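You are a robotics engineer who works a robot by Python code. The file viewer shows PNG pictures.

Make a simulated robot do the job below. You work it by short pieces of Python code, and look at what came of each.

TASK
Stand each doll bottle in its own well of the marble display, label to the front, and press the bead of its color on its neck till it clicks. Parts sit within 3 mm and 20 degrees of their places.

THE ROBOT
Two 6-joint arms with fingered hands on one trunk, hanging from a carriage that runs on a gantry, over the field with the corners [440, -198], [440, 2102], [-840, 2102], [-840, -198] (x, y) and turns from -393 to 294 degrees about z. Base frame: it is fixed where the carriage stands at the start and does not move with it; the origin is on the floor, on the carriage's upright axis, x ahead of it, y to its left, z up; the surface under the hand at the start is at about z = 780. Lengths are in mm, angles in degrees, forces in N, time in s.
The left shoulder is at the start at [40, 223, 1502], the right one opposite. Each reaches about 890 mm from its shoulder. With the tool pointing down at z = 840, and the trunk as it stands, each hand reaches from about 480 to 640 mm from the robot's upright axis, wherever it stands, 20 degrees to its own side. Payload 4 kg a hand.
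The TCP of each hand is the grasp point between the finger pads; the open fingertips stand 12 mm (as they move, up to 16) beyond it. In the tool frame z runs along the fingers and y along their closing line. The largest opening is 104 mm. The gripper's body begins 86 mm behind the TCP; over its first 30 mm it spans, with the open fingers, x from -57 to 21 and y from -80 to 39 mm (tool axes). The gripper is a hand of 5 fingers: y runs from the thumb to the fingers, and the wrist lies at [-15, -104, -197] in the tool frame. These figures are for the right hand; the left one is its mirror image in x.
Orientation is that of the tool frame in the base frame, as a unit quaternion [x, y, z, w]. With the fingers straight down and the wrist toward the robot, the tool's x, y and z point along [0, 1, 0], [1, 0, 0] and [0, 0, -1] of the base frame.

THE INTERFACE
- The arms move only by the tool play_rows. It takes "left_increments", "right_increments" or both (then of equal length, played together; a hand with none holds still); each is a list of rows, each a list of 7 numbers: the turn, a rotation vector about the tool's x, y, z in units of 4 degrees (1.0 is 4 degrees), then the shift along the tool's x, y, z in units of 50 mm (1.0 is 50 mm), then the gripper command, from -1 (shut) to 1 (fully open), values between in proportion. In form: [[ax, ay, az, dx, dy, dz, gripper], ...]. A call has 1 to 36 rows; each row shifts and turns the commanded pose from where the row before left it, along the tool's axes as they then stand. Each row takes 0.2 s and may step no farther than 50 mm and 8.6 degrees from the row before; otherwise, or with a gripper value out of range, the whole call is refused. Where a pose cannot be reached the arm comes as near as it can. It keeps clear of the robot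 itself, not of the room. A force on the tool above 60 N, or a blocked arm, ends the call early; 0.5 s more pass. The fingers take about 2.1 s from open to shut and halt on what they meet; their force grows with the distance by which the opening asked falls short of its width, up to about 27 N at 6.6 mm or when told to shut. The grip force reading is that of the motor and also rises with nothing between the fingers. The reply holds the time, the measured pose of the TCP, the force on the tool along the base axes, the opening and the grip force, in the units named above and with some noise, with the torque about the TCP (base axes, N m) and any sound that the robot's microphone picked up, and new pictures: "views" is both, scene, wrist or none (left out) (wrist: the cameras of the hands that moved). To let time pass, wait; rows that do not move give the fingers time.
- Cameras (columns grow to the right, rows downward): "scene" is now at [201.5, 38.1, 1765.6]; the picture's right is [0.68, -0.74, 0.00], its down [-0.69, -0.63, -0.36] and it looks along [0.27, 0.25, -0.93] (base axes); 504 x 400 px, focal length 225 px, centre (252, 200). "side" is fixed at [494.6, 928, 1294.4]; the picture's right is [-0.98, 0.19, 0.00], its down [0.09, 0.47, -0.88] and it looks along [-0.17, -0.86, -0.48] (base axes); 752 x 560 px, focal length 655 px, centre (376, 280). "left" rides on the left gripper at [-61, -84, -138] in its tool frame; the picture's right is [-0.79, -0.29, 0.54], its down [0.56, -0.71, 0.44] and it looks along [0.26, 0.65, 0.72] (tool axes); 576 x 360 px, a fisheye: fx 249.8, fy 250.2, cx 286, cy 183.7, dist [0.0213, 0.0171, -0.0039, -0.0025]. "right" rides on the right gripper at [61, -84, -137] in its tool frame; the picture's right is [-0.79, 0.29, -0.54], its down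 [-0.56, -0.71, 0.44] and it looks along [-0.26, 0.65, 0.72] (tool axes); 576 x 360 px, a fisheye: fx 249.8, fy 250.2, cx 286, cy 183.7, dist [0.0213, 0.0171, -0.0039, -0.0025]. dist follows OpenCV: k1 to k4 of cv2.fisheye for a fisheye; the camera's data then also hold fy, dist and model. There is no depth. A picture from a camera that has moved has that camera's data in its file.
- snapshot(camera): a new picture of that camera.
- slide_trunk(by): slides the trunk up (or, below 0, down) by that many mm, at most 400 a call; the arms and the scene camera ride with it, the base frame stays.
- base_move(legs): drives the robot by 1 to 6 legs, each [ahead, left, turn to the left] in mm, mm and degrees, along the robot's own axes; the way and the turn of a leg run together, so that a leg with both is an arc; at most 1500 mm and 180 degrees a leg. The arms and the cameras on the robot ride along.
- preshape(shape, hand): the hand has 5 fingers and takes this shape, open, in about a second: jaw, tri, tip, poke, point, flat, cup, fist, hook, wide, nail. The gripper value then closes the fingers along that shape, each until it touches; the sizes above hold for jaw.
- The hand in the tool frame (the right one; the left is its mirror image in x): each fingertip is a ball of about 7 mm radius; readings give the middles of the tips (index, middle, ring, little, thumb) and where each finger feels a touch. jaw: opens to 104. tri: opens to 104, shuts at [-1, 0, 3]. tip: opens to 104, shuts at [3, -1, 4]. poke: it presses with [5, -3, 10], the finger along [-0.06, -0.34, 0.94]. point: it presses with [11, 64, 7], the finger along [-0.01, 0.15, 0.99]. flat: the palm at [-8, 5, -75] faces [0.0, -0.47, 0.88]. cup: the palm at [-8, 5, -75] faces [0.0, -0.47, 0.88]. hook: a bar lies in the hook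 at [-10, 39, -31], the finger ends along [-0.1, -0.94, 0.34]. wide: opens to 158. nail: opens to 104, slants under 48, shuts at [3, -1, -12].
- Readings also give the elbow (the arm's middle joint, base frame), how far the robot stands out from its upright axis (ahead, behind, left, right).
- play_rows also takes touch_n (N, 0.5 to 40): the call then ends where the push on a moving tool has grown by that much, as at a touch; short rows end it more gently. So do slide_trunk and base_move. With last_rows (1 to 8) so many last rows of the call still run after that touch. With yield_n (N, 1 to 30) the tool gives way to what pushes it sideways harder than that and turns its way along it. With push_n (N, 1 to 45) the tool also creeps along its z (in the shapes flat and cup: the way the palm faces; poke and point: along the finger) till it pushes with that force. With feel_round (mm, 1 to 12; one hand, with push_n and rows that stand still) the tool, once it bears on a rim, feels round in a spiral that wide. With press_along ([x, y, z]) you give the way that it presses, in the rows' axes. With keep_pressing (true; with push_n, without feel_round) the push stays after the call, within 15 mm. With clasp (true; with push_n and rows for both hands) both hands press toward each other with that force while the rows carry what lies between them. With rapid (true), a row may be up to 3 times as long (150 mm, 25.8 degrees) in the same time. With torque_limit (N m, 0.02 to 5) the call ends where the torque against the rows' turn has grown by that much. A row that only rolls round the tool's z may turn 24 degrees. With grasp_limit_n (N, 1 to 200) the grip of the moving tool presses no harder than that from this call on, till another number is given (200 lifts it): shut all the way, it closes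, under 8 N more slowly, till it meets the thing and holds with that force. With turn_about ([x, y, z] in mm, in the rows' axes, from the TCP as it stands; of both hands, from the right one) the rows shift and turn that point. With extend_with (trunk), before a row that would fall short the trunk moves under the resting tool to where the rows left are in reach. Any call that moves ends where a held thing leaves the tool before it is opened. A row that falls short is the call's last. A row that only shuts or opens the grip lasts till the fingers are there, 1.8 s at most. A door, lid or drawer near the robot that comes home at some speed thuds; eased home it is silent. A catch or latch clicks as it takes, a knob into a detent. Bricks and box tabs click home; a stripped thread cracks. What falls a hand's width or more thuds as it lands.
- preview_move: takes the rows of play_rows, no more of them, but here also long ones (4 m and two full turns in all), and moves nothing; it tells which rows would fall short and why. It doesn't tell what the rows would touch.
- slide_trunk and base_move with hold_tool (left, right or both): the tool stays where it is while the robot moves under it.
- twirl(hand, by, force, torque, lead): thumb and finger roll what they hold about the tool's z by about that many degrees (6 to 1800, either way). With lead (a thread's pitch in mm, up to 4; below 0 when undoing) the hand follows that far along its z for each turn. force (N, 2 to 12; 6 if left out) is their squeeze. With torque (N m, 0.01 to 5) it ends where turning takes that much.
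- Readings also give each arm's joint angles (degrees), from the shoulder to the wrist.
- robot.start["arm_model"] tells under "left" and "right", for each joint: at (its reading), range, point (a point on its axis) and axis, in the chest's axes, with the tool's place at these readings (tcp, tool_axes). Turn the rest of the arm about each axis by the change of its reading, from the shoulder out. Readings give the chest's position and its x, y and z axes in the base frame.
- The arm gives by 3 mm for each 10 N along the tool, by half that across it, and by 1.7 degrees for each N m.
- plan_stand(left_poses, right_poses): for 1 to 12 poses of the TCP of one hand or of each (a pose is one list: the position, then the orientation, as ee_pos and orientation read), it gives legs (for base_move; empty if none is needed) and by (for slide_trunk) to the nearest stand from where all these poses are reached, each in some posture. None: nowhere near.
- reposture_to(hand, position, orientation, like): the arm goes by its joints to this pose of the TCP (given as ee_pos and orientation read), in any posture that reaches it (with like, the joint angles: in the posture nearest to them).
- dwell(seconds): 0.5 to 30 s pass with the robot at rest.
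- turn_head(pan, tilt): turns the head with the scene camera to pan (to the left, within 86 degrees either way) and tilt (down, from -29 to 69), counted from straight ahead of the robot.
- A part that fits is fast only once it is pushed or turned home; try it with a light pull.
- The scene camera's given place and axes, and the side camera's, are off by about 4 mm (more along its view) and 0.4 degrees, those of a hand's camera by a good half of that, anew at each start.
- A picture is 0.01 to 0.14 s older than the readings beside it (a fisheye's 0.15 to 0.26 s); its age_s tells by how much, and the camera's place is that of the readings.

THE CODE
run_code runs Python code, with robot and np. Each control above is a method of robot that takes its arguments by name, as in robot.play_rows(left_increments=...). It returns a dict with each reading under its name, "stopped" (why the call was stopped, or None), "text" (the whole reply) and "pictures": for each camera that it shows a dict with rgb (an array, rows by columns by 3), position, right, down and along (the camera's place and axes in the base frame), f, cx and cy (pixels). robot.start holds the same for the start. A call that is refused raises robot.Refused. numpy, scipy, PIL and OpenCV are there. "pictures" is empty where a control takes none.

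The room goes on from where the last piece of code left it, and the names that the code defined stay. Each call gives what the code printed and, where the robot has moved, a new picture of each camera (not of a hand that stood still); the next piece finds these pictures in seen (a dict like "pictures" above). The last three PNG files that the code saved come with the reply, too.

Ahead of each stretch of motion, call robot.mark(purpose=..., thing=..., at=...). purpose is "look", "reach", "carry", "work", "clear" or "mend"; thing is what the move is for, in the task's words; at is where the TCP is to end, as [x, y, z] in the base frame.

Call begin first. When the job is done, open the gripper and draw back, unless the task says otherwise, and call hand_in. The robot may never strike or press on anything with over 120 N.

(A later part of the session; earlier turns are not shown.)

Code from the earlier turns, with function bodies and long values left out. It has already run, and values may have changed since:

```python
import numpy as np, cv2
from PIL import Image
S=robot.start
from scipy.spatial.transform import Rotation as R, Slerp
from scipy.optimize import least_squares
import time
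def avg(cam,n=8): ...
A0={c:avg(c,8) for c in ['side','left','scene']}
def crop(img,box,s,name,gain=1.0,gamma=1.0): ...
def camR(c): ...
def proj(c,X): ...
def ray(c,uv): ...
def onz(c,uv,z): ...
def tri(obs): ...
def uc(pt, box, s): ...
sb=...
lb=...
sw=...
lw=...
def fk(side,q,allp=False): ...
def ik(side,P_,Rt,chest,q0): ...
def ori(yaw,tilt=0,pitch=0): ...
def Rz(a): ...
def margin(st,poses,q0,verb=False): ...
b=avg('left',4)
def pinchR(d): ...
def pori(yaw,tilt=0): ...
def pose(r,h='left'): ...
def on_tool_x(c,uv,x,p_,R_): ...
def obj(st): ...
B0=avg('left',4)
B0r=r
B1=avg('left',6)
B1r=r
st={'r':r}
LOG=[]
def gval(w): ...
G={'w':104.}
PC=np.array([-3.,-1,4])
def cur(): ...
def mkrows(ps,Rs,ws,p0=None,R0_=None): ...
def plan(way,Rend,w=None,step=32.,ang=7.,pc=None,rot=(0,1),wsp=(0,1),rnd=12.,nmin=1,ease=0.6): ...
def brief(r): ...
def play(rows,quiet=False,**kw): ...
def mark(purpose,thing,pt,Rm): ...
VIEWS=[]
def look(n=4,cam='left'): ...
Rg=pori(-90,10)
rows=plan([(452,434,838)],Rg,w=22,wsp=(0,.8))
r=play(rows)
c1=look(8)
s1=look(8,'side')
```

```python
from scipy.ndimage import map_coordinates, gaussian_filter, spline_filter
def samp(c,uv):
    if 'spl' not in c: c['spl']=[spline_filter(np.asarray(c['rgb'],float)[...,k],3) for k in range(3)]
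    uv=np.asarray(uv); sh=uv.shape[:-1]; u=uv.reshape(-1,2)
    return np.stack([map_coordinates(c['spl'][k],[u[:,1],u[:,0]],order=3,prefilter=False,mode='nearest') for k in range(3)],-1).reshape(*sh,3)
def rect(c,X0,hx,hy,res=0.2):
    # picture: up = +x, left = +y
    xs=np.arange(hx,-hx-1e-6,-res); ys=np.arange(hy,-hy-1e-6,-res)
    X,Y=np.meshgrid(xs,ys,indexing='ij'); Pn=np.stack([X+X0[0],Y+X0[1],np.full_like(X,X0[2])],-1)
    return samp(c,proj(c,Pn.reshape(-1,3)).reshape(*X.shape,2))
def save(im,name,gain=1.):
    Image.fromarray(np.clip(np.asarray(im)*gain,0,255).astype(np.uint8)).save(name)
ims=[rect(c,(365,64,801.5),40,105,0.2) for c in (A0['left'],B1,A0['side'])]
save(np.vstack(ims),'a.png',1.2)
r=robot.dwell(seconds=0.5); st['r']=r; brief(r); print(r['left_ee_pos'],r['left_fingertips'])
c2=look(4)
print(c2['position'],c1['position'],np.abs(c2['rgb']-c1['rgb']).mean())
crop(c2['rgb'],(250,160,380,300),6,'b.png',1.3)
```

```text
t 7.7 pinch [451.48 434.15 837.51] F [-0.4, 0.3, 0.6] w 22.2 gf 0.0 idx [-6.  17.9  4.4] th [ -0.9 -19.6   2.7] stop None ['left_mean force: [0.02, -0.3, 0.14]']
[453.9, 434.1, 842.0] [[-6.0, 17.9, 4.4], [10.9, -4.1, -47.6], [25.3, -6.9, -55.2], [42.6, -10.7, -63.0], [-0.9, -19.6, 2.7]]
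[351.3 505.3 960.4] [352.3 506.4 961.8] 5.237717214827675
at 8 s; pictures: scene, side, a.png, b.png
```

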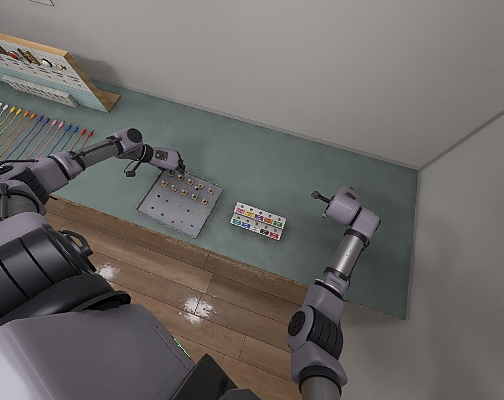

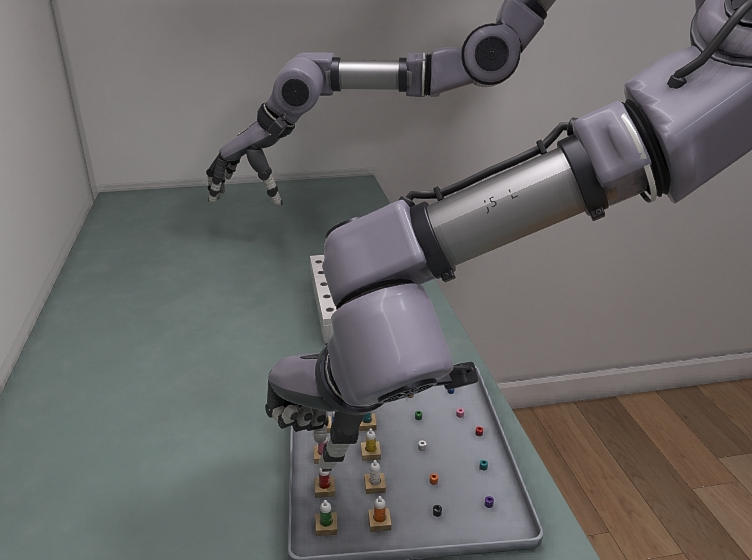

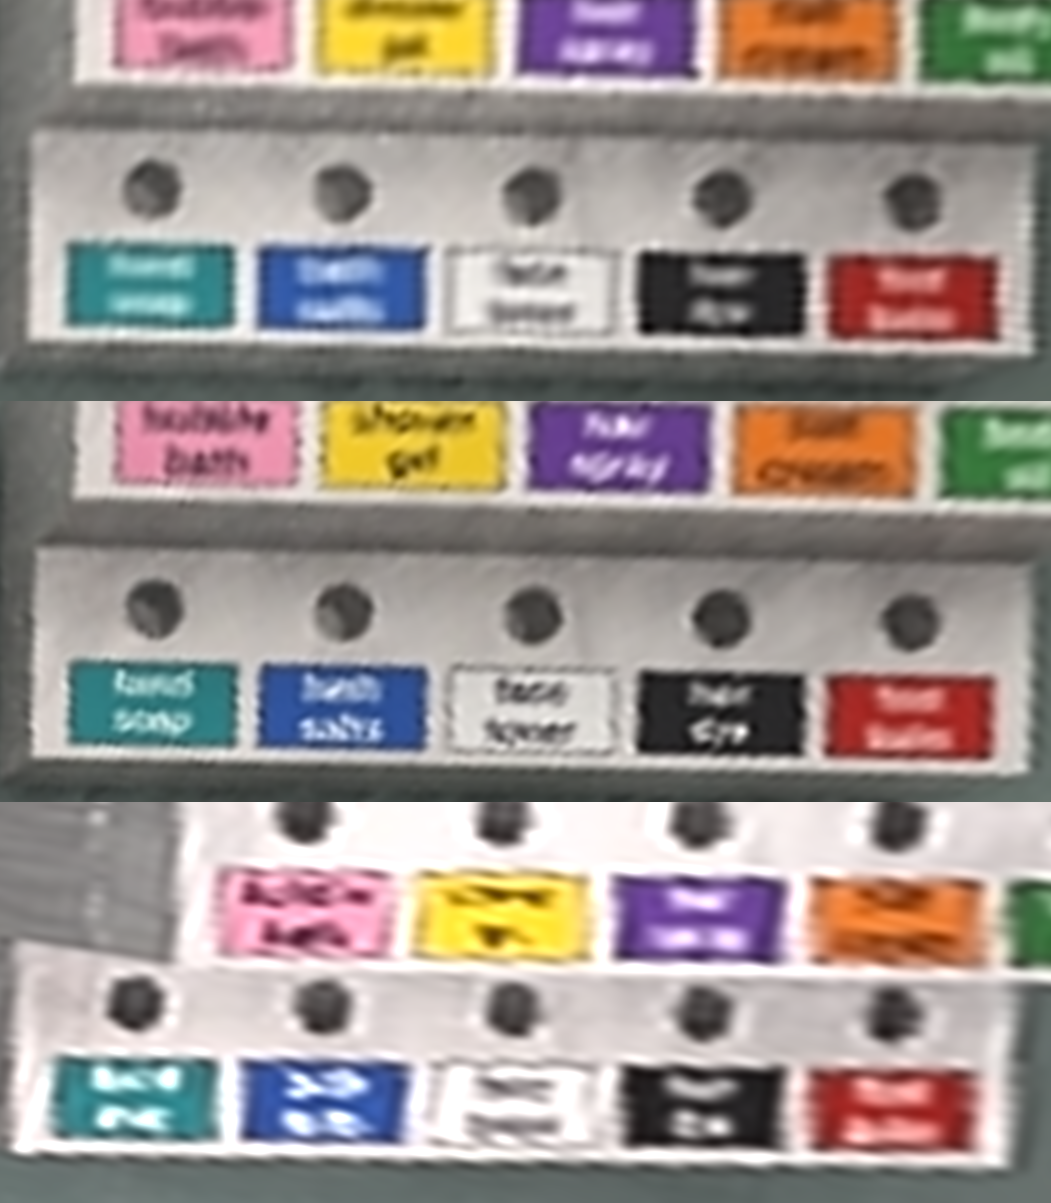

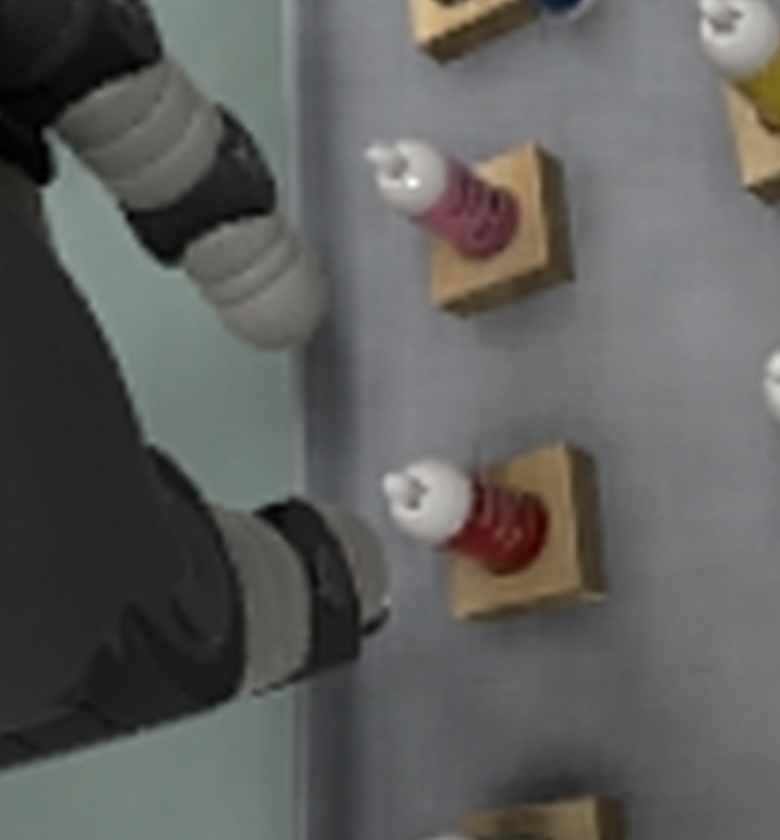

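```python
def incam(c):
    p,Rm=pose(c['state']); return Rm.T@(c['position']-p), camR(c)@Rm
B0['state']=B0r; B1['state']=B1r; A0['left']['state']=S
for n,c in [('A0',A0['left']),('B0',B0),('B1',B1),('c1',c1),('c2',c2)]:
    print(n,c['position'],c['sd'],incam(c)[0],np.round(incam(c)[1].ravel(),4).tolist(),c['age_s'])
for i in range(3):
    q=robot.snapshot(camera='left'); p=q['pictures']['left']; print(q.keys(),p['position'],p['along'].tolist(),p['age_s'],p['rgb'].mean())
print(c1['rgb'].mean(),c2['rgb'].mean())
```

```text
A0 [ 220.8  312.2 1169.1] [0. 0. 0.] [ -60.2   -83.11 -138.04] [-0.7895, -0.2891, 0.5414, 0.5574, -0.7071, 0.4352, 0.257, 0.6453, 0.7194] 0.16
B0 [ 261.7  255.5 1168.4] [0. 0. 0.] [ -60.46  -84.72 -136.48] [-0.7876, -0.2888, 0.5444, 0.5594, -0.7056, 0.435, 0.2585, 0.6471, 0.7172] 0.166
B1 [ 261.2  254.2 1051. ] [0. 0. 0.] [ -61.3   -84.91 -136.67] [-0.7866, -0.2914, 0.5444, 0.5615, -0.7044, 0.4341, 0.257, 0.6472, 0.7177] 0.155
c1 [352.3 506.4 961.8] [0. 0. 0.] [ -59.87  -84.63 -138.56] [-0.7894, -0.2872, 0.5426, 0.557, -0.7066, 0.4364, 0.2581, 0.6467, 0.7178] 0.158
c2 [351.3 505.3 960.4] [0. 0. 0.] [ -61.32  -84.35 -136.89] [-0.7874, -0.2892, 0.5444, 0.5595, -0.7061, 0.4341, 0.2589, 0.6464, 0.7177] 0.168
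dict_keys(['stopped', 'text', 'taken', 'pictures']) [351.3 505.3 960.4] [0.528, -0.5865, -0.6142] 0.168 79.58324974279836
dict_keys(['stopped', 'text', 'taken', 'pictures']) [351.3 505.3 960.4] [0.528, -0.5865, -0.6142] 0.168 85.60397055041152
dict_keys(['stopped', 'text', 'taken', 'pictures']) [351.3 505.3 960.4] [0.528, -0.5865, -0.6142] 0.168 87.24225983796296
88.4485237027392 83.66478869277263
at 8 s; pictures: none, as the robot has not moved
```

```python
def shift(a,b,box):
    x0,y0,x1,y1=box
    A_=a['rgb'][y0:y1,x0:x1].mean(2).astype(np.float32); B_=b['rgb'][y0:y1,x0:x1].mean(2).astype(np.float32)
    W=np.eye(2,3,dtype=np.float32)
    cc,W=cv2.findTransformECC(A_,B_,W,cv2.MOTION_TRANSLATION,(3,100,1e-6),None,3); return W[:,2],cc
for box in [(310,180,355,215),(310,230,355,265),(370,210,420,250),(380,275,430,320),(460,190,500,220),(300,10,370,60),(265,170,305,220),(270,240,318,290),(30,170,90,230)]:
    print(box,shift(c1,c2,box))
print(proj(c1,(452,434,817)),proj(c2,(452,434,817)))
for i in range(4):
    q=robot.snapshot(camera='left'); p=q['pictures']['left']; print(shift(c2,{'rgb':p['rgb'].astype(float)},(310,180,420,320)))
for i in range(3):
    q=robot.snapshot(camera='side'); p=q['pictures']['side']; print(shift(A0['side'],{'rgb':p['rgb'].astype(float)},(400,400,520,530)))
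```

```text
(310, 180, 355, 215) (array([-0.16, -0.31], dtype=float32), 0.9594568775583379)
(310, 230, 355, 265) (array([-0.2 , -0.25], dtype=float32), 0.9755535027711084)
(370, 210, 420, 250) (array([-0.22, -0.2 ], dtype=float32), 0.9660288914655765)
(380, 275, 430, 320) (array([-0.25, -0.22], dtype=float32), 0.975809539104241)
(460, 190, 500, 220) (array([-0.32, -0.03], dtype=float32), 0.944434523193716)
(300, 10, 370, 60) (array([-0.13, -0.43], dtype=float32), 0.9656604992702937)
(265, 170, 305, 220) (array([-0.12,  0.22], dtype=float32), 0.9825077686307924)
(270, 240, 318, 290) (array([-1.61, -4.05], dtype=float32), 0.9326141940557493)
(30, 170, 90, 230) (array([0.02, 0.01], dtype=float32), 0.9999404843852051)
[[315.34 240.99]] [[313.13 241.51]]
(array([-0., -0.], dtype=float32), 0.9998763895262803)
(array([-0., -0.], dtype=float32), 0.9998716550460534)
(array([-0.,  0.], dtype=float32), 0.9998874203145425)
(array([ 0., -0.], dtype=float32), 0.9998834083494272)
(array([ 0.18, -0.02], dtype=float32), 0.828242703231797)
(array([ 0.17, -0.02], dtype=float32), 0.828080653064144)
(array([ 0.16, -0.02], dtype=float32), 0.8275060669053885)
at 8 s; pictures: none, as the robot has not moved
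```

```python
from scipy.spatial import ConvexHull
NOM=[incam(c) for c in (A0['left'],B0,B1,c1,c2)]
M0p=np.mean([n[0] for n in NOM],0); U,_,Vt=np.linalg.svd(np.mean([n[1] for n in NOM],0)); M0R=U@Vt
def mkcam(c,he,dv=None):
    """camera with corrected place. he: 6 numbers (mm, degrees)"""
    o={k:c[k] for k in ('f','cx','cy','fy','dist','model','rgb') if k in c}
    if 'spl' not in c: samp(c,np.zeros((1,2)))
    o['spl']=c['spl']
    if c.get('model')=='fisheye':
        p,Rm=c['pose'] if 'pose' in c else c.setdefault('pose',pose(c['state']))
        if dv is not None: p=p+dv[:3]; Rm=R.from_rotvec(np.radians(dv[3:])).as_matrix()@Rm
        o['position']=p+Rm@(M0p+he[:3]); Rc=R.from_rotvec(np.radians(he[3:6])).as_matrix()@M0R@Rm.T
        o['tool']=(p,Rm)
    else:
        o['position']=c['position']+he[:3]; Rc=R.from_rotvec(np.radians(he[3:6])).as_matrix()@_camR(c)
    o['R']=Rc; return o
def _camR(c):
    M=np.array([c['right'],c['down'],c['along']],float); U,_,Vt=np.linalg.svd(M); return U@Vt
def camR(c): return c['R'] if 'R' in c else _camR(c)
def edges(c,uv,n,rng=2.0,wv=None,pol=0):
    ts=np.arange(-rng-.5,rng+.5001,0.1)
    tg=np.c_[-n[:,1],n[:,0]]
    pr=sum(samp(c,uv[:,None,:]+ts[None,:,None]*n[:,None,:]+k*tg[:,None,:]) for k in (-.4,0,.4))/3
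    d=(pr[:,10:]-pr[:,:-10]); tt=ts[5:-5]
    g=np.linalg.norm(d,axis=2) if wv is None else (d@np.array(wv,float))*pol
    i=g.argmax(1); ok=(i>0)&(i<len(tt)-1); i=np.clip(i,1,len(tt)-2); k=np.arange(len(i))
    a_,b_,c_=g[k,i-1],g[k,i],g[k,i+1]
    t=tt[i]+0.1*0.5*(a_-c_)/np.minimum(a_-2*b_+c_,-1e-9)
    return t,np.where(ok,b_,0)
FRONT=['red','black','white','blue','teal']; BACK=['green','orange','purple','yellow','pink']
COL=FRONT+BACK
HOLD=['purple','blue','pink','red','green','black','teal','yellow','white','orange']
par=dict(he=np.zeros(6),sd=np.zeros(6),disp=np.array([364.45,63.9,-1.0,801.5,822.,37.8,41.6]),wr=np.array([5.7]),pl=np.array([-19.5,8.5,17.]),
         tray=np.array([443.6,339.7,-5.6,792.,47.8,51.5,10.]),bead=np.array([4.8,782.,790.5]),bias=np.zeros(4))
B0_=dict(yellow=(330.2,302.4),blue=(278.1,304.3),green=(330.1,344.5),pink=(280.4,349.2),red=(268.8,384.8),white=(339.2,395.2),teal=(282.1,436.4),orange=(339.9,446.3))
for k in ('purple','black'): B0_[k]=onz(A0['side'],uc(sb[k],(280,360),5),790.5)[:2]+[1,0]
for k in COL: par['b_'+k]=np.array(B0_[k],float)
def well(k,p=None):
    d=(p or par)['disp']; row=0 if k in FRONT else 1; i=(FRONT if row==0 else BACK).index(k)-2
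    return np.r_[d[:2],d[3+row]]+Rz(d[2])@[row*d[6],i*d[5],0]
def holder(k,p=None):
    t=(p or par)['tray']; j=HOLD.index(k)
    return np.r_[t[:2],t[3]]+Rz(t[2])@[-(j//5)*t[5],(j%5-1)*t[4],0]
ANG=np.linspace(0,2*np.pi,28,endpoint=False); CIR=np.c_[np.cos(ANG),np.sin(ANG),0*ANG]
def rectpts(n):
    s=np.linspace(-.7,.7,n); o=np.ones(n)
    return np.r_[np.c_[o,s],np.c_[-s,o],np.c_[-o,-s],np.c_[s,-o]], np.repeat([[0,1],[-1,0],[0,-1],[1,0]],n,0)
RPT,RTG=rectpts(7)
def shape(kind,k,p):
    if kind=='well': return well(k,p)+p['wr'][0]*CIR
    if kind=='plate': return well(k,p)+np.c_[p['pl'][0]+RPT[:,0]*p['pl'][1],RPT[:,1]*p['pl'][2],0*RPT[:,0]]@Rz(p['disp'][2]).T
    if kind=='holder': return holder(k,p)+np.c_[RPT*p['tray'][6],0*RPT[:,0]]@Rz(p['tray'][2]).T
    if kind=='bead':
        b=p['bead']; c0=np.r_[p['b_'+k],0]
        return np.r_[c0+b[0]*CIR+[0,0,b[1]+.4],c0+b[0]*CIR+[0,0,b[2]-.4]]
def draw(c,curves,box,s,gain=1.3):
    o=crop(c['rgb'],box,s,None,gain); o=np.ascontiguousarray(o)
    for X in curves:
        uv=proj(c,X) if np.shape(X)[-1]==3 else X
        for u in np.atleast_2d(uv): cv2.circle(o,tuple(np.round(((u-box[:2]+.5)*s-.5)*16).astype(int).tolist()),16,(0,255,255),-1,cv2.LINE_AA,4)
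    return o
allsh=lambda p:[shape(a_,k,p) for a_ in ('well','plate','holder','bead') for k in COL]
save(draw(mkcam(c2,par['he']),allsh(par),(280,0,576,340),4),'a.png')
save(draw(mkcam(B0,par['he']),allsh(par),(180,50,520,360),4),'b.png')
save(draw(mkcam(A0['side'],par['sd']),allsh(par),(280,240,520,550),4),'c.png')
```

```text
at 8 s; pictures: a.png, b.png, c.png
```

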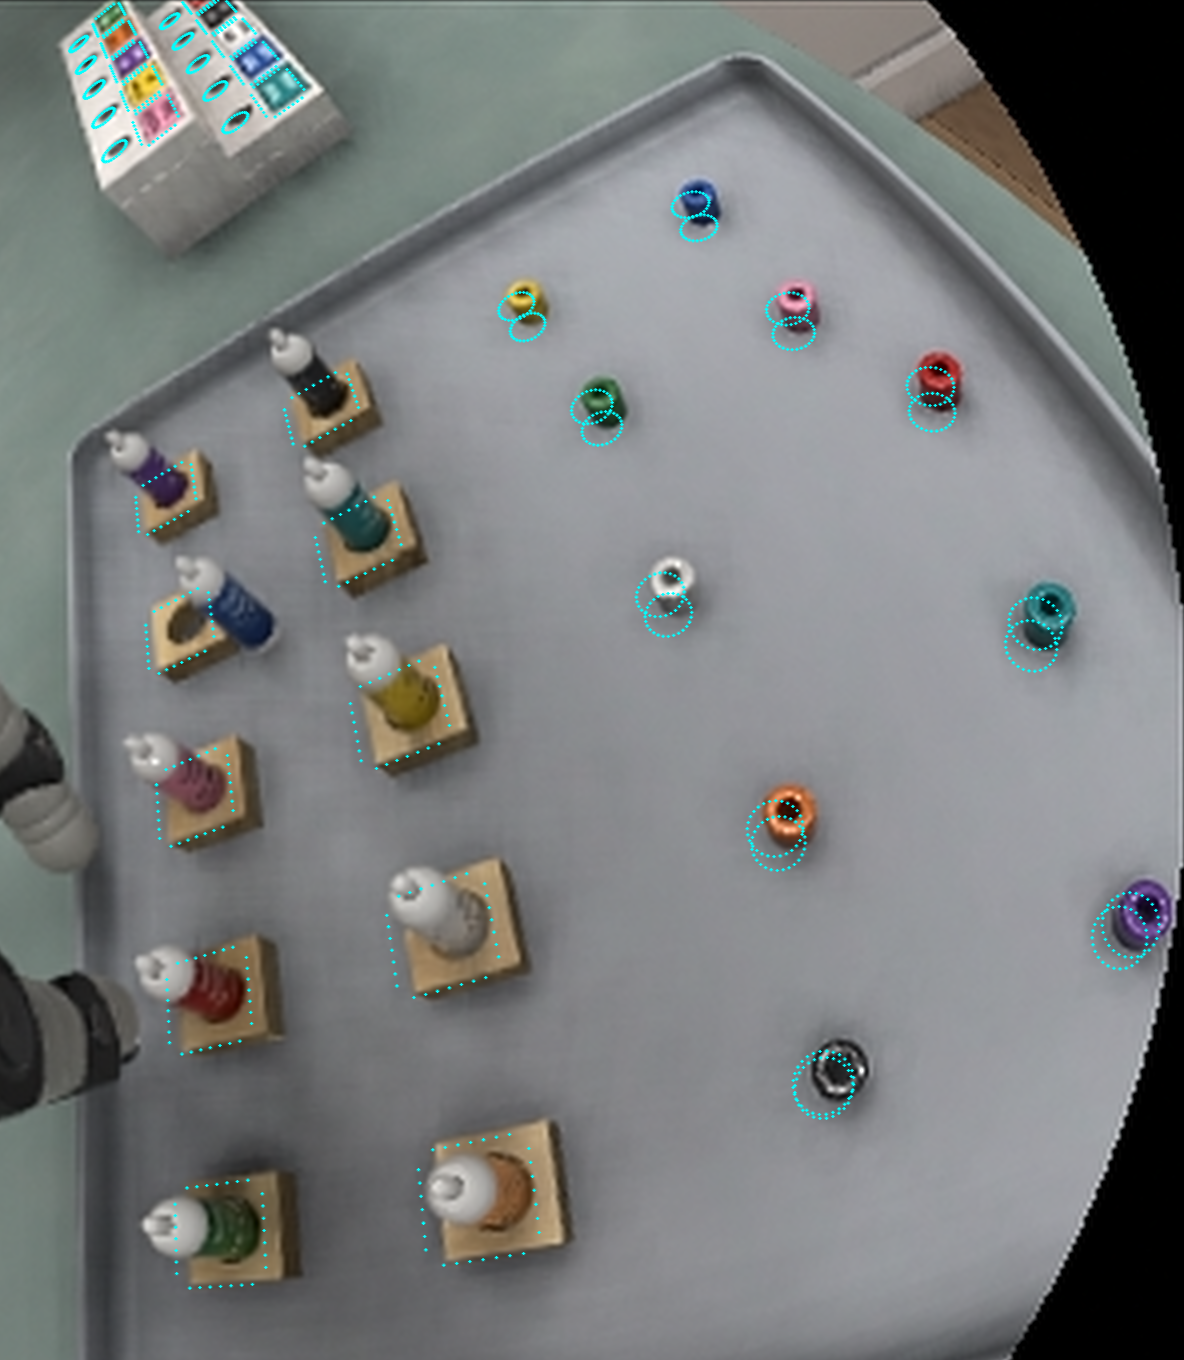

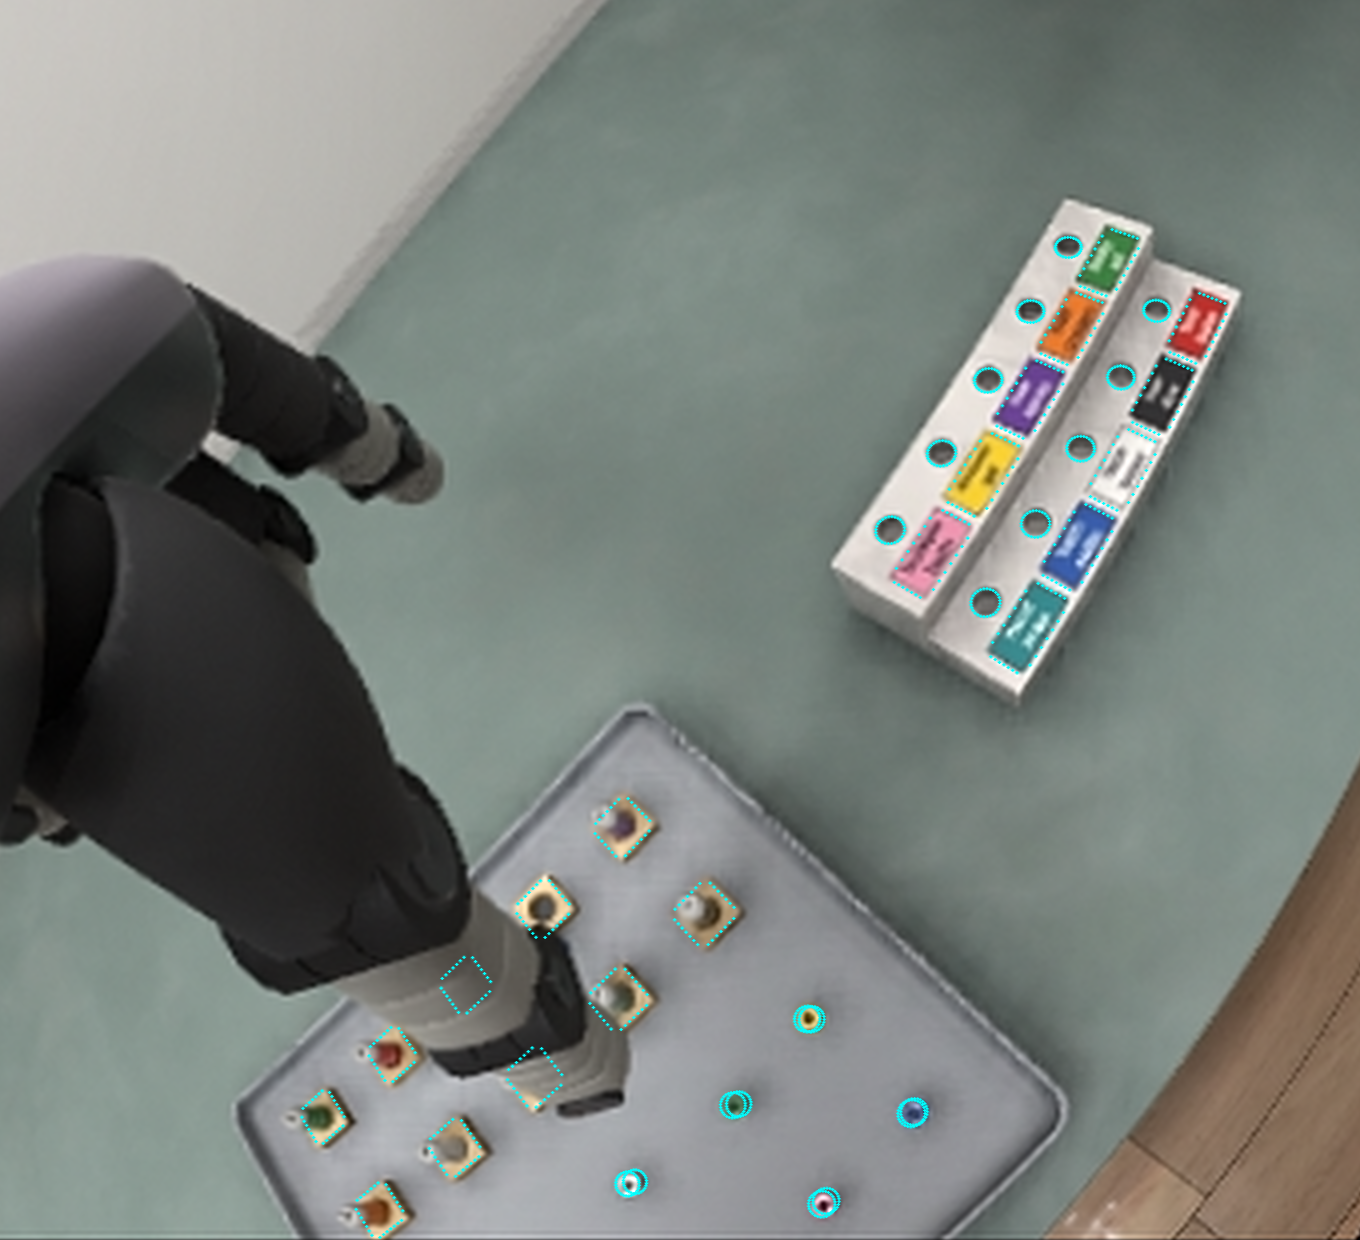

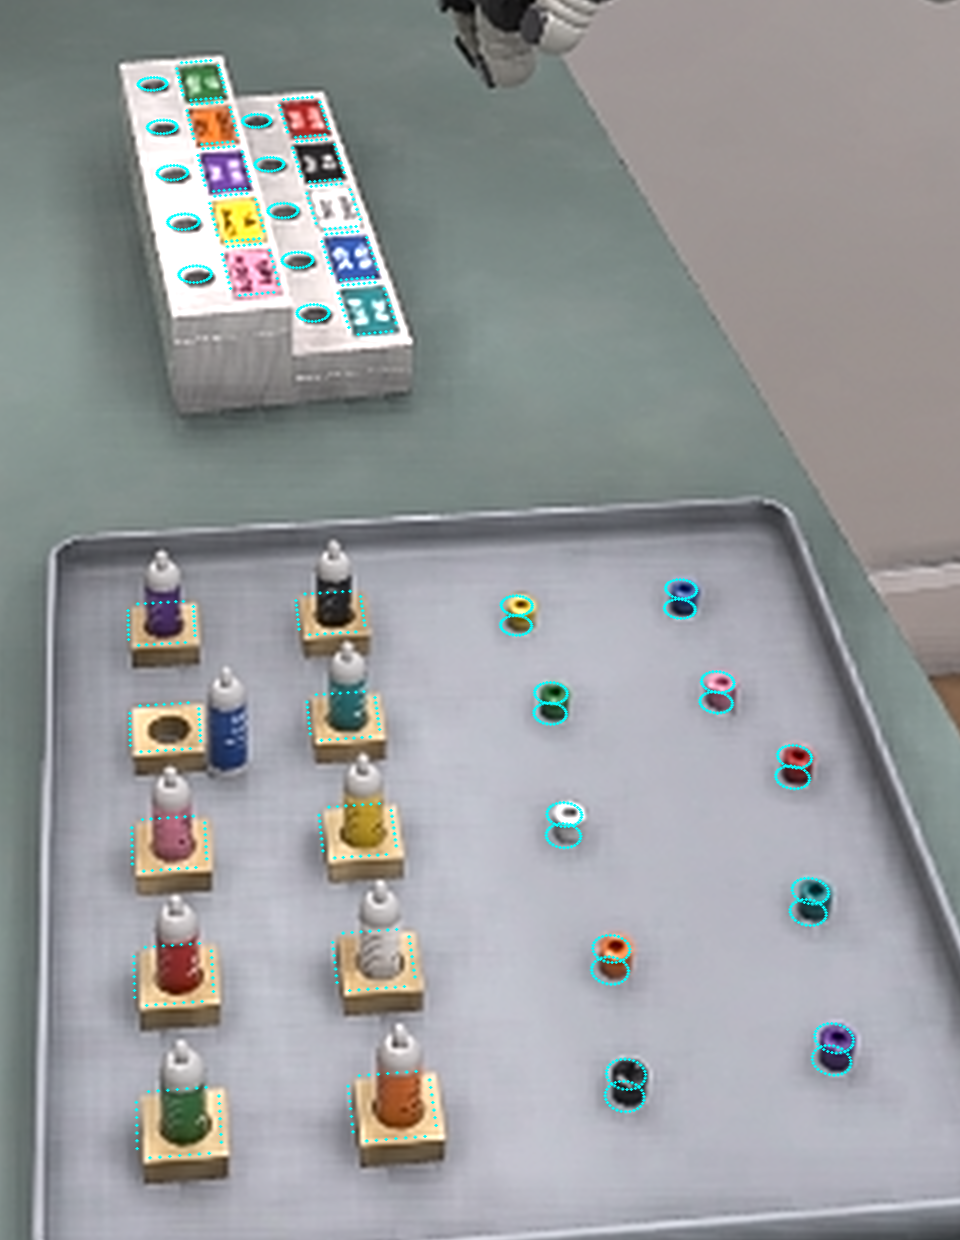

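```python
def pack(p,keys): return np.concatenate([np.ravel(p[k]) for k in keys])
def unpack(x,p,keys):
    o=dict(p); i=0
    for k in keys: n=np.size(p[k]); o[k]=x[i:i+n].copy(); i+=n
    return o
def camof(c,p):
    if c.get('model')=='fisheye': return mkcam(c,p['he'],p.get('v%d'%id(c)))
    return mkcam(c,p['sd'])
cb=dict(blue=(697,197),yellow=(524,296),pink=(796,300),red=(939,371),green=(600,393),white=(672,577),teal=(1049,605),orange=(788,809),purple=(1148,909),black=(839,1069))
b0b=dict(yellow=(808,1018),green=(735,1104),blue=(913,1112),pink=(824,1203),white=(629,1184))
b0w=dict(green=(1068,246),pink=(890,529),red=(1157,309),teal=(986,602))
pts=[]
for k,v in cb.items(): pts.append((c2,'b',k,uc(v,(280,0),4)))
for k,v in b0b.items(): pts.append((B0,'b',k,uc(v,(180,50),4)))
for k,v in sb.items(): pts.append((A0['side'],'b',k,uc(v,(280,360),5)))
for k,v in lb.items(): pts.append((A0['left'],'b',k,uc(v,(270,150),6)))
for k,v in sw.items(): pts.append((A0['side'],'w',k,uc(v,(290,240),9)))
for k,v in lw.items(): pts.append((A0['left'],'w',k,uc(v,(430,70),8)))
for k,v in b0w.items(): pts.append((B0,'w',k,uc(v,(180,50),4)))
for k,v in dict(pink=(116,150),teal=(236,121)).items(): pts.append((c2,'w',k,uc(v,(280,0),4)))
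for k,v in dict(pink=(554,231),teal=(656,298),red=(806,40),orange=(685,38)).items(): pts.append((B1,'w',k,uc(v,(200,60),3)))
for k,v in dict(yellow=(478,728),blue=(586,831)).items(): pts.append((B1,'b',k,uc(v,(200,60),3)))
pts+=[(c2,'h','blue',uc((185,625),(280,0),4)),(A0['side'],'h','blue',uc((178,418),(300,370),8)),(A0['left'],'h','blue',uc((509,279),(270,150),6))]
keys=['he','sd','disp','tray','bead']+['b_'+k for k in COL]
x0=pack(par,keys)
def f(x):
    p=unpack(x,par,keys); cams={}; rs=[]
    for c,t,k,uv in pts:
        if id(c) not in cams: cams[id(c)]=camof(c,p)
        X=np.r_[p['b_'+k],p['bead'][2]] if t=='b' else well(k,p) if t=='w' else holder(k,p)
        rs.append((proj(cams[id(c)],X)[0]-uv)/.4)
    return np.r_[np.concatenate(rs),p['he']/[2,2,2,.3,.3,.3],p['sd']/[4,4,4,.5,.5,.5],(x-x0)/30]
s=least_squares(f,x0); par=unpack(s.x,par,keys)
print(np.std(s.fun[:2*len(pts)])*.4); 
for k in keys: print(k,par[k])
par['tray'][6]=10.4; par['bead'][1]=par['bead'][2]-8
save(draw(camof(c2,par),allsh(par),(280,0,576,340),4),'a.png')
```

```text
0.22607720013871538
he [ 3.77 -0.3   0.57 -0.12 -0.38  0.1 ]
sd [ 3.02  2.29  3.44  0.04 -0.1   0.23]
disp [363.87  63.61  -1.05 800.91 820.72  38.15  42.08]
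tray [443.38 340.15  -5.6  791.24  47.8   51.5   10.  ]
bead [  4.8  782.   790.95]
b_red [267.57 384.98]
b_black [346.92 487.86]
b_white [337.93 395.23]
b_blue [277.18 304.91]
b_teal [280.71 436.69]
b_green [329.06 344.77]
b_orange [338.88 446.16]
b_purple [292.24 487.03]
b_yellow [329.01 302.87]
b_pink [279.58 350.  ]
at 8 s; pictures: a.png
```

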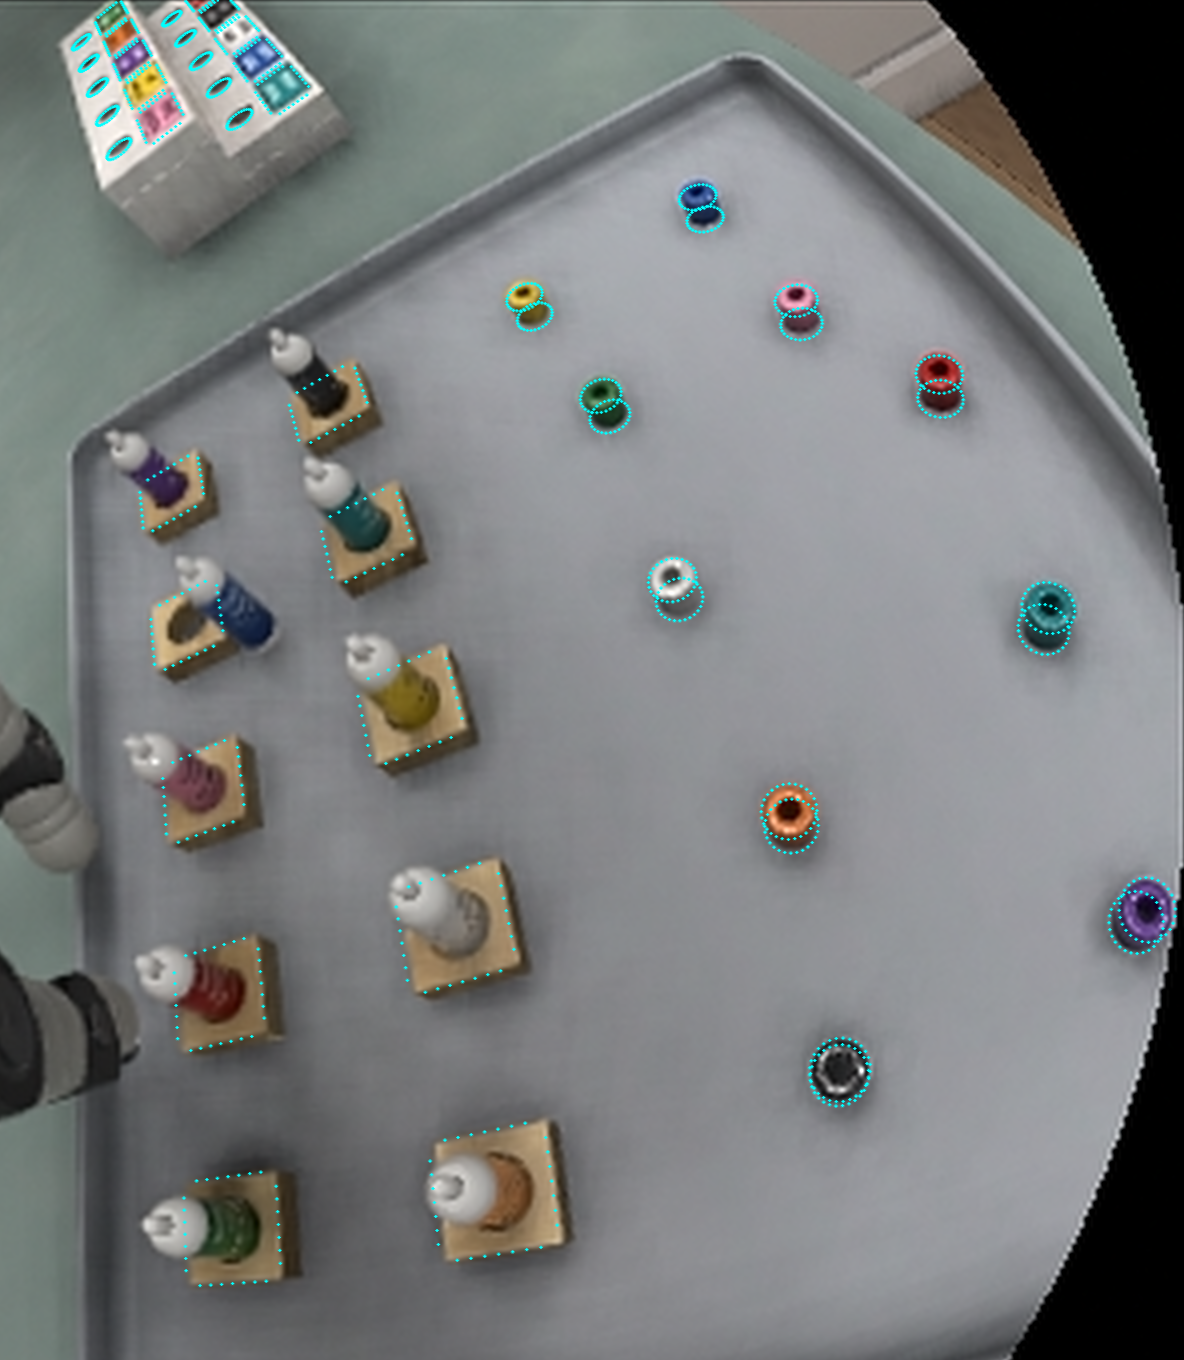

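```python
from matplotlib.path import Path as MPath
```

```text
Traceback (most recent call last):
  File "code20", line 2, in <module>
    from matplotlib.path import Path as MPath
ModuleNotFoundError: No module named 'matplotlib'
at 8 s; pictures: none, as the robot has not moved
```

```python
def inpoly(poly,uv,m=0.):
    poly=np.asarray(poly,np.float32).reshape(-1,1,2)
    return np.array([cv2.pointPolygonTest(poly,(float(u),float(v)),True)>-m for u,v in uv],bool)
OPEN=[(215,112),(292,156),(293,178),(262,182),(262,215),(290,250),(300,275),(325,280),(338,315),(338,331),(318,332),(290,320),(262,298),(240,294),(190,264),(100,360),(0,360),(0,130)]
NARROW=[(215,112),(272,152),(296,184),(305,205),(301,219),(284,216),(275,228),(301,243),(316,254),(316,268),(310,274),(240,294),(190,264),(100,360),(0,360),(0,130)]
for c in (A0['left'],B0,B1): c['mask']=[OPEN]
c2['mask']=[NARROW]; A0['side']['mask']=[]
# bottle: radius, dome start, dome height, neck radius, height, label top, label bottom
par['bot']=np.array([5.3,24.,5.3,1.7,35.5,20.5,1.5]); par['floor']=np.array([783.,783.])
for k in COL: par['t_'+k]=np.r_[holder(k)[:2],0,0]
par['t_blue'][:2]=[426.3,349.7]
par['bead']=np.array([4.7,783.3,791.])
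def rings(prof): return np.concatenate([r_*CIR+[0,0,z] for r_,z in prof])
def bottle_local(kind,b):
    if kind=='body': return rings([(b[0],0.3),(b[0],b[1])]+[(b[0]*np.cos(t),b[1]+b[2]*np.sin(t)) for t in np.radians([15,30,45,60,72])])
    if kind=='neck': return rings([(b[3],b[1]+b[2]),(b[3],b[4]-.8),(b[3]-.5,b[4])])
    if kind=='lab': return rings([(b[0],b[5])])
def place(L,base,tilt):
    return base+L@R.from_rotvec(np.radians([-tilt[1],tilt[0],0])).as_matrix().T
_shape=shape
def bbase(k,p):
    if 'w_'+k in p: t=p['w_'+k]; return np.r_[t[:2],well(k,p)[2]-p['depth'][0]],t[2:]
    t=p['t_'+k]; return np.r_[t[:2],p['floor'][0 if k=='blue' else 1]],t[2:]
def shape(kind,k,p):
    if kind in ('body','neck','lab'): return place(bottle_local(kind,p['bot']),*bbase(k,p))
    if kind=='hfoot':
        X=_shape('holder',k,p); X[:,2]=p['floor'][0]; return X
    return _shape(kind,k,p)
def hull_samples(uv,ds=1.0):
    h=ConvexHull(uv).vertices; a_=uv[h]; b_=uv[np.roll(h,-1)]; L=np.linalg.norm(b_-a_,axis=1); s=np.r_[0,np.cumsum(L)]
    t=np.arange(0,s[-1],ds); i=np.searchsorted(s,t,'right')-1; lam=(t-s[i])/L[i]
    tg=(b_-a_)[i]/L[i,None]; return h[i],np.roll(h,-1)[i],lam,np.c_[tg[:,1],-tg[:,0]],uv[h]
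def outline(cam,kind,X):
    uv=proj(cam,X); n=len(X)
    if kind in('bead','body','neck'):
        i,j,lam,nr,_=hull_samples(uv,1.3); return i,j,lam,nr
    i=np.arange(n)
    if kind in('well','lab'): tg=np.roll(uv,-1,0)-np.roll(uv,1,0)
    else:
        j=np.where(i%7==6,i-1,i+1); tg=(uv[j]-uv)*np.where(i%7==6,-1,1)[:,None]
    nr=np.c_[tg[:,1],-tg[:,0]]; nr/=np.linalg.norm(nr,axis=1)[:,None]
    nr*=np.sign(np.sum(nr*(uv-uv.mean(0))))
    if kind in('lab','hfoot'):
        o=X-X.mean(0)
        if kind=='hfoot':
            tg3=(X[j]-X)*np.where(i%7==6,-1,1)[:,None]; o=np.c_[tg3[:,1],-tg3[:,0],0*tg3[:,0]]
        v=cam['position']-X; v[:,2]=0
        keep=np.sum(o*v,1)/np.linalg.norm(o,axis=1)/np.linalg.norm(v,axis=1)>.45
        i=i[keep]; nr=nr[keep]
    return i,i,np.zeros(len(i)),nr
def measure(c,p,items,rng=1.6,bottles=None):
    cam=camof(c,p); out=[]; bottles=[k for a_,k in items if a_=='body'] if bottles is None else bottles
    hull={}
    for k in bottles:
        uv=proj(cam,np.r_[shape('body',k,p),shape('neck',k,p)]); hull[k]=uv[ConvexHull(uv).vertices]
    for kind,k in items:
        X=shape(kind,k,p); u0=proj(cam,X.mean(0))[0]; H,W=c['rgb'].shape[:2]
        if not(4<u0[0]<W-4 and 4<u0[1]<H-4): continue
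        if 'dist' in cam and np.hypot(u0[0]-286,u0[1]-183.7)>255: continue
        i,j,lam,nr=outline(cam,kind,X)
        if len(i)==0: continue
        Xs=X[i]*(1-lam[:,None])+X[j]*lam[:,None]; uv=proj(cam,Xs)
        ok=(uv[:,0]>3)&(uv[:,0]<W-4)&(uv[:,1]>3)&(uv[:,1]<H-4)
        for m in c.get('mask',[]): ok&=~inpoly(m,uv,2.5)
        for kk,hh in hull.items():
            if kind in('body','neck','lab') and kk==k: continue
            if np.linalg.norm(hh.mean(0)-u0)<45 and (kind not in('body','neck','lab') or np.linalg.norm(bbase(kk,p)[0]-cam['position'])<np.linalg.norm(bbase(k,p)[0]-cam['position'])): ok&=~inpoly(hh,uv,1.5)
        if kind=='body' and not(k=='blue' and 'w_blue' not in p): ok&=Xs[:,2]>bbase(k,p)[0][2]+11.5
        if kind=='body':
            un=proj(cam,shape('neck',k,p)); ok&=~inpoly(un[ConvexHull(un).vertices],uv,1.2)
        if kind=='neck':
            ub=proj(cam,shape('body',k,p)); ok&=~inpoly(ub[ConvexHull(ub).vertices],uv,1.0)
        if ok.sum()<3: continue
        i,j,lam,nr,uv=i[ok],j[ok],lam[ok],nr[ok],uv[ok]
        if kind=='well': t,g=edges(cam,uv,nr,rng,(.58,.58,.58),1)
        elif kind=='holder': t,g=edges(cam,uv,nr,rng,(1.2,.2,-.9),-1)
        elif kind=='hfoot': t,g=edges(cam,uv,nr,rng,(-.5,0,1.1),1)
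        else: t,g=edges(cam,uv,nr,rng)
        ok=g>10
        if ok.sum()<3: continue
        out.append(dict(c=c,kind=kind,k=k,i=i[ok],j=j[ok],lam=lam[ok],n=nr[ok],tgt=(uv+t[:,None]*nr)[ok],w=np.minimum(g[ok]/35,1)))
    return out
KINDS=['well','plate','holder','hfoot','bead','body','neck','lab']
par['bias']=np.zeros(16)
def resid(p,obs):
    cams={};sh={};by={}
    for n_,o in enumerate(obs):
        key=(o['kind'],o['k'])
        if key not in sh: sh[key]=shape(*key,p)
        X=sh[key]; by.setdefault(id(o['c']),[]).append((n_,X[o['i']]*(1-o['lam'][:,None])+X[o['j']]*o['lam'][:,None]))
    rs=[None]*len(obs)
    for l in by.values():
        c=obs[l[0][0]]['c']; uv=proj(camof(c,p),np.concatenate([x for _,x in l])); a_=0
        for n_,x in l:
            o=obs[n_]; rs[n_]=(np.sum((uv[a_:a_+len(x)]-o['tgt'])*o['n'],1)+p['bias'][KINDS.index(o['kind'])+(0 if 'dist' in c else 8)])*o['w']; a_+=len(x)
    return rs
def gn(p,obs,prior,it=3,sig=.3):
    """prior: key -> (mean, sigma); robust Gauss-Newton"""
    keys=list(prior); x=pack(p,keys); mu=np.concatenate([np.broadcast_to(prior[k][0],np.shape(p[k])) for k in keys]); sg=np.concatenate([np.broadcast_to(prior[k][1],np.shape(p[k])) for k in keys]).astype(float)
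    F=lambda x:np.concatenate(resid(unpack(x,p,keys),obs))
    r0=F(x); Jm=np.stack([(F(x+np.eye(len(x))[i]*1e-3)-r0)/1e-3 for i in range(len(x))],1); dx=np.zeros(len(x))
    for _ in range(8):
        rr=r0+Jm@dx; w=1/(1+(rr/sig)**2)/(2*sig)**2
        Hh=Jm.T@(Jm*w[:,None])+np.diag(1/sg**2); dx=-np.linalg.solve(Hh,Jm.T@(w*r0)+(x-mu)/sg**2)
    sdv=np.sqrt(np.diag(np.linalg.inv(Hh)))
    return unpack(x+dx,p,keys),unpack(sdv,p,keys),np.median(np.abs(rr))*1.48
BAV=[A0['left'],B0,B1,c2,A0['side']]
items=[(a_,k) for a_ in KINDS for k in COL if not(a_=='plate' and k=='white')]
for c in BAV[:-1]: par['v%d'%id(c)]=np.zeros(6)
def prior_all():
    pr=dict(he=(0,[3,3,3,.3,.3,.3]),sd=(0,[4,4,4,.5,.5,.5]),bias=(0,.2))
    for k in ['disp','wr','pl','tray','bead','bot','floor']+['b_'+k for k in COL]: pr[k]=(par[k].copy(),5)
    for k in COL: pr['t_'+k]=(np.r_[par['t_'+k][:2],0,0],[5,5,.7,.7])
    for c in BAV:
        if 'dist' in c: pr['v%d'%id(c)]=(0,[.12,.12,.12,.04,.04,.04])
    return pr
t=time.time()
for it in range(3):
    obs=sum([measure(c,par,items,1.8 if it==0 else 1.3) for c in BAV],[])
    par,sdv,e=gn(par,obs,prior_all()); print(it,e,time.time()-t)
for k in par: print(k,par[k],sdv[k])
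ss=lambda p:[shape(a_,k,p)[::1] for a_ in ('holder','lab') for k in COL]
def drawobs(c,obs,box,s):
    o=draw(camof(c,par),[],np.array(box),s); cam=camof(c,par)
    for ob in obs:
        if ob['c'] is not c: continue
        X=shape(ob['kind'],ob['k'],par); uv=proj(cam,X[ob['i']]*(1-ob['lam'][:,None])+X[ob['j']]*ob['lam'][:,None])
        for u in uv: cv2.circle(o,tuple(np.round(((u-box[:2]+.5)*s-.5)*16).astype(int).tolist()),20,(0,255,255),-1,cv2.LINE_AA,4)
    return o
save(drawobs(c2,obs,(300,120,440,330),7),'a.png')
save(drawobs(A0['side'],obs,(305,370,445,540),8),'b.png')
```

```text
0 0.19371885257685634 1.345221996307373
1 0.1746527605043146 2.682990074157715
2 0.1724778809580313 3.84002685546875
he [ 2.42 -0.83  0.92  0.02 -0.25  0.01] [0.45 0.42 1.45 0.07 0.05 0.07]
sd [ 2.9   1.84  2.51  0.03 -0.17  0.22] [1.3  0.77 1.65 0.05 0.09 0.09]
disp [362.62  64.32  -0.91 800.71 820.63  38.05  42.15] [0.4  0.43 0.09 1.47 1.46 0.05 0.08]
wr [5.77] [0.11]
pl [-18.97   8.7   17.21] [0.07 0.14 0.16]
tray [442.35 340.37  -5.5  790.72  47.94  51.99  10.19] [0.27 0.32 0.09 1.45 0.06 0.1  0.1 ]
bead [  4.4  783.   790.83] [0.1  1.47 1.47]
bias [-0.03 -0.1   0.03 -0.   -0.17 -0.06 -0.04 -0.49 -0.12 -0.15  0.    0.06 -0.14  0.1   0.05  0.17] [0.06 0.09 0.07 0.09 0.11 0.09 0.18 0.12 0.06 0.08 0.09 0.16 0.1  0.09 0.17 0.18]
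b_red [266.86 385.23] [0.41 0.48]
b_black [346.08 488.04] [0.45 0.42]
b_white [337.15 396.01] [0.37 0.42]
b_blue [276.4  305.01] [0.35 0.45]
b_teal [279.82 437.04] [0.47 0.53]
b_green [328.39 345.15] [0.33 0.4 ]
b_orange [337.99 446.96] [0.41 0.42]
b_purple [291.58 487.01] [0.51 0.54]
b_yellow [328.25 303.18] [0.33 0.42]
b_pink [278.67 350.3 ] [0.39 0.47]
bot [ 5.3  21.24 10.88  1.34 34.45 22.48  1.5 ] [0.1  0.87 1.07 0.32 0.66 0.58 5.  ]
floor [783.37 783.82] [1.46 1.51]
t_red [451.73 435.71  -0.04  -0.  ] [0.44 0.45 0.61 0.63]
t_black [386.23 297.86  -0.15   0.02] [0.35 0.45 0.6  0.67]
t_white [399.69 440.53   0.07   0.14] [0.45 0.48 0.64 0.67]
t_blue [426.6  349.46   0.08   0.05] [0.31 0.43 0.48 0.62]
t_teal [390.82 344.67  -0.17   0.02] [0.36 0.53 0.57 0.67]
t_green [456.38 483.49   0.07   0.04] [0.48 0.45 0.62 0.63]
t_orange [404.63 488.73   0.09   0.13] [0.49 0.47 0.64 0.66]
t_purple [437.97 292.38  -0.09  -0.02] [0.35 0.43 0.61 0.65]
t_yellow [395.15 393.02  -0.    -0.  ] [0.39 0.47 0.6  0.67]
t_pink [447.11 387.92  -0.19   0.04] [0.39 0.48 0.59 0.66]
v139734614678208 [-0.05  0.05  0.   -0.02  0.03  0.07] [0.12 0.12 0.11 0.03 0.04 0.03]
v139734614510656 [-0.04 -0.13 -0.13 -0.03  0.02 -0.05] [0.11 0.11 0.11 0.03 0.03 0.03]
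v139734614632512 [ 0.09  0.06  0.15  0.03 -0.04 -0.03] [0.11 0.1  0.1  0.03 0.04 0.03]
v139734607058688 [ 0.    0.02 -0.02 -0.02 -0.01  0.01] [0.12 0.12 0.11 0.04 0.04 0.03]
at 8 s; pictures: a.png, b.png
```

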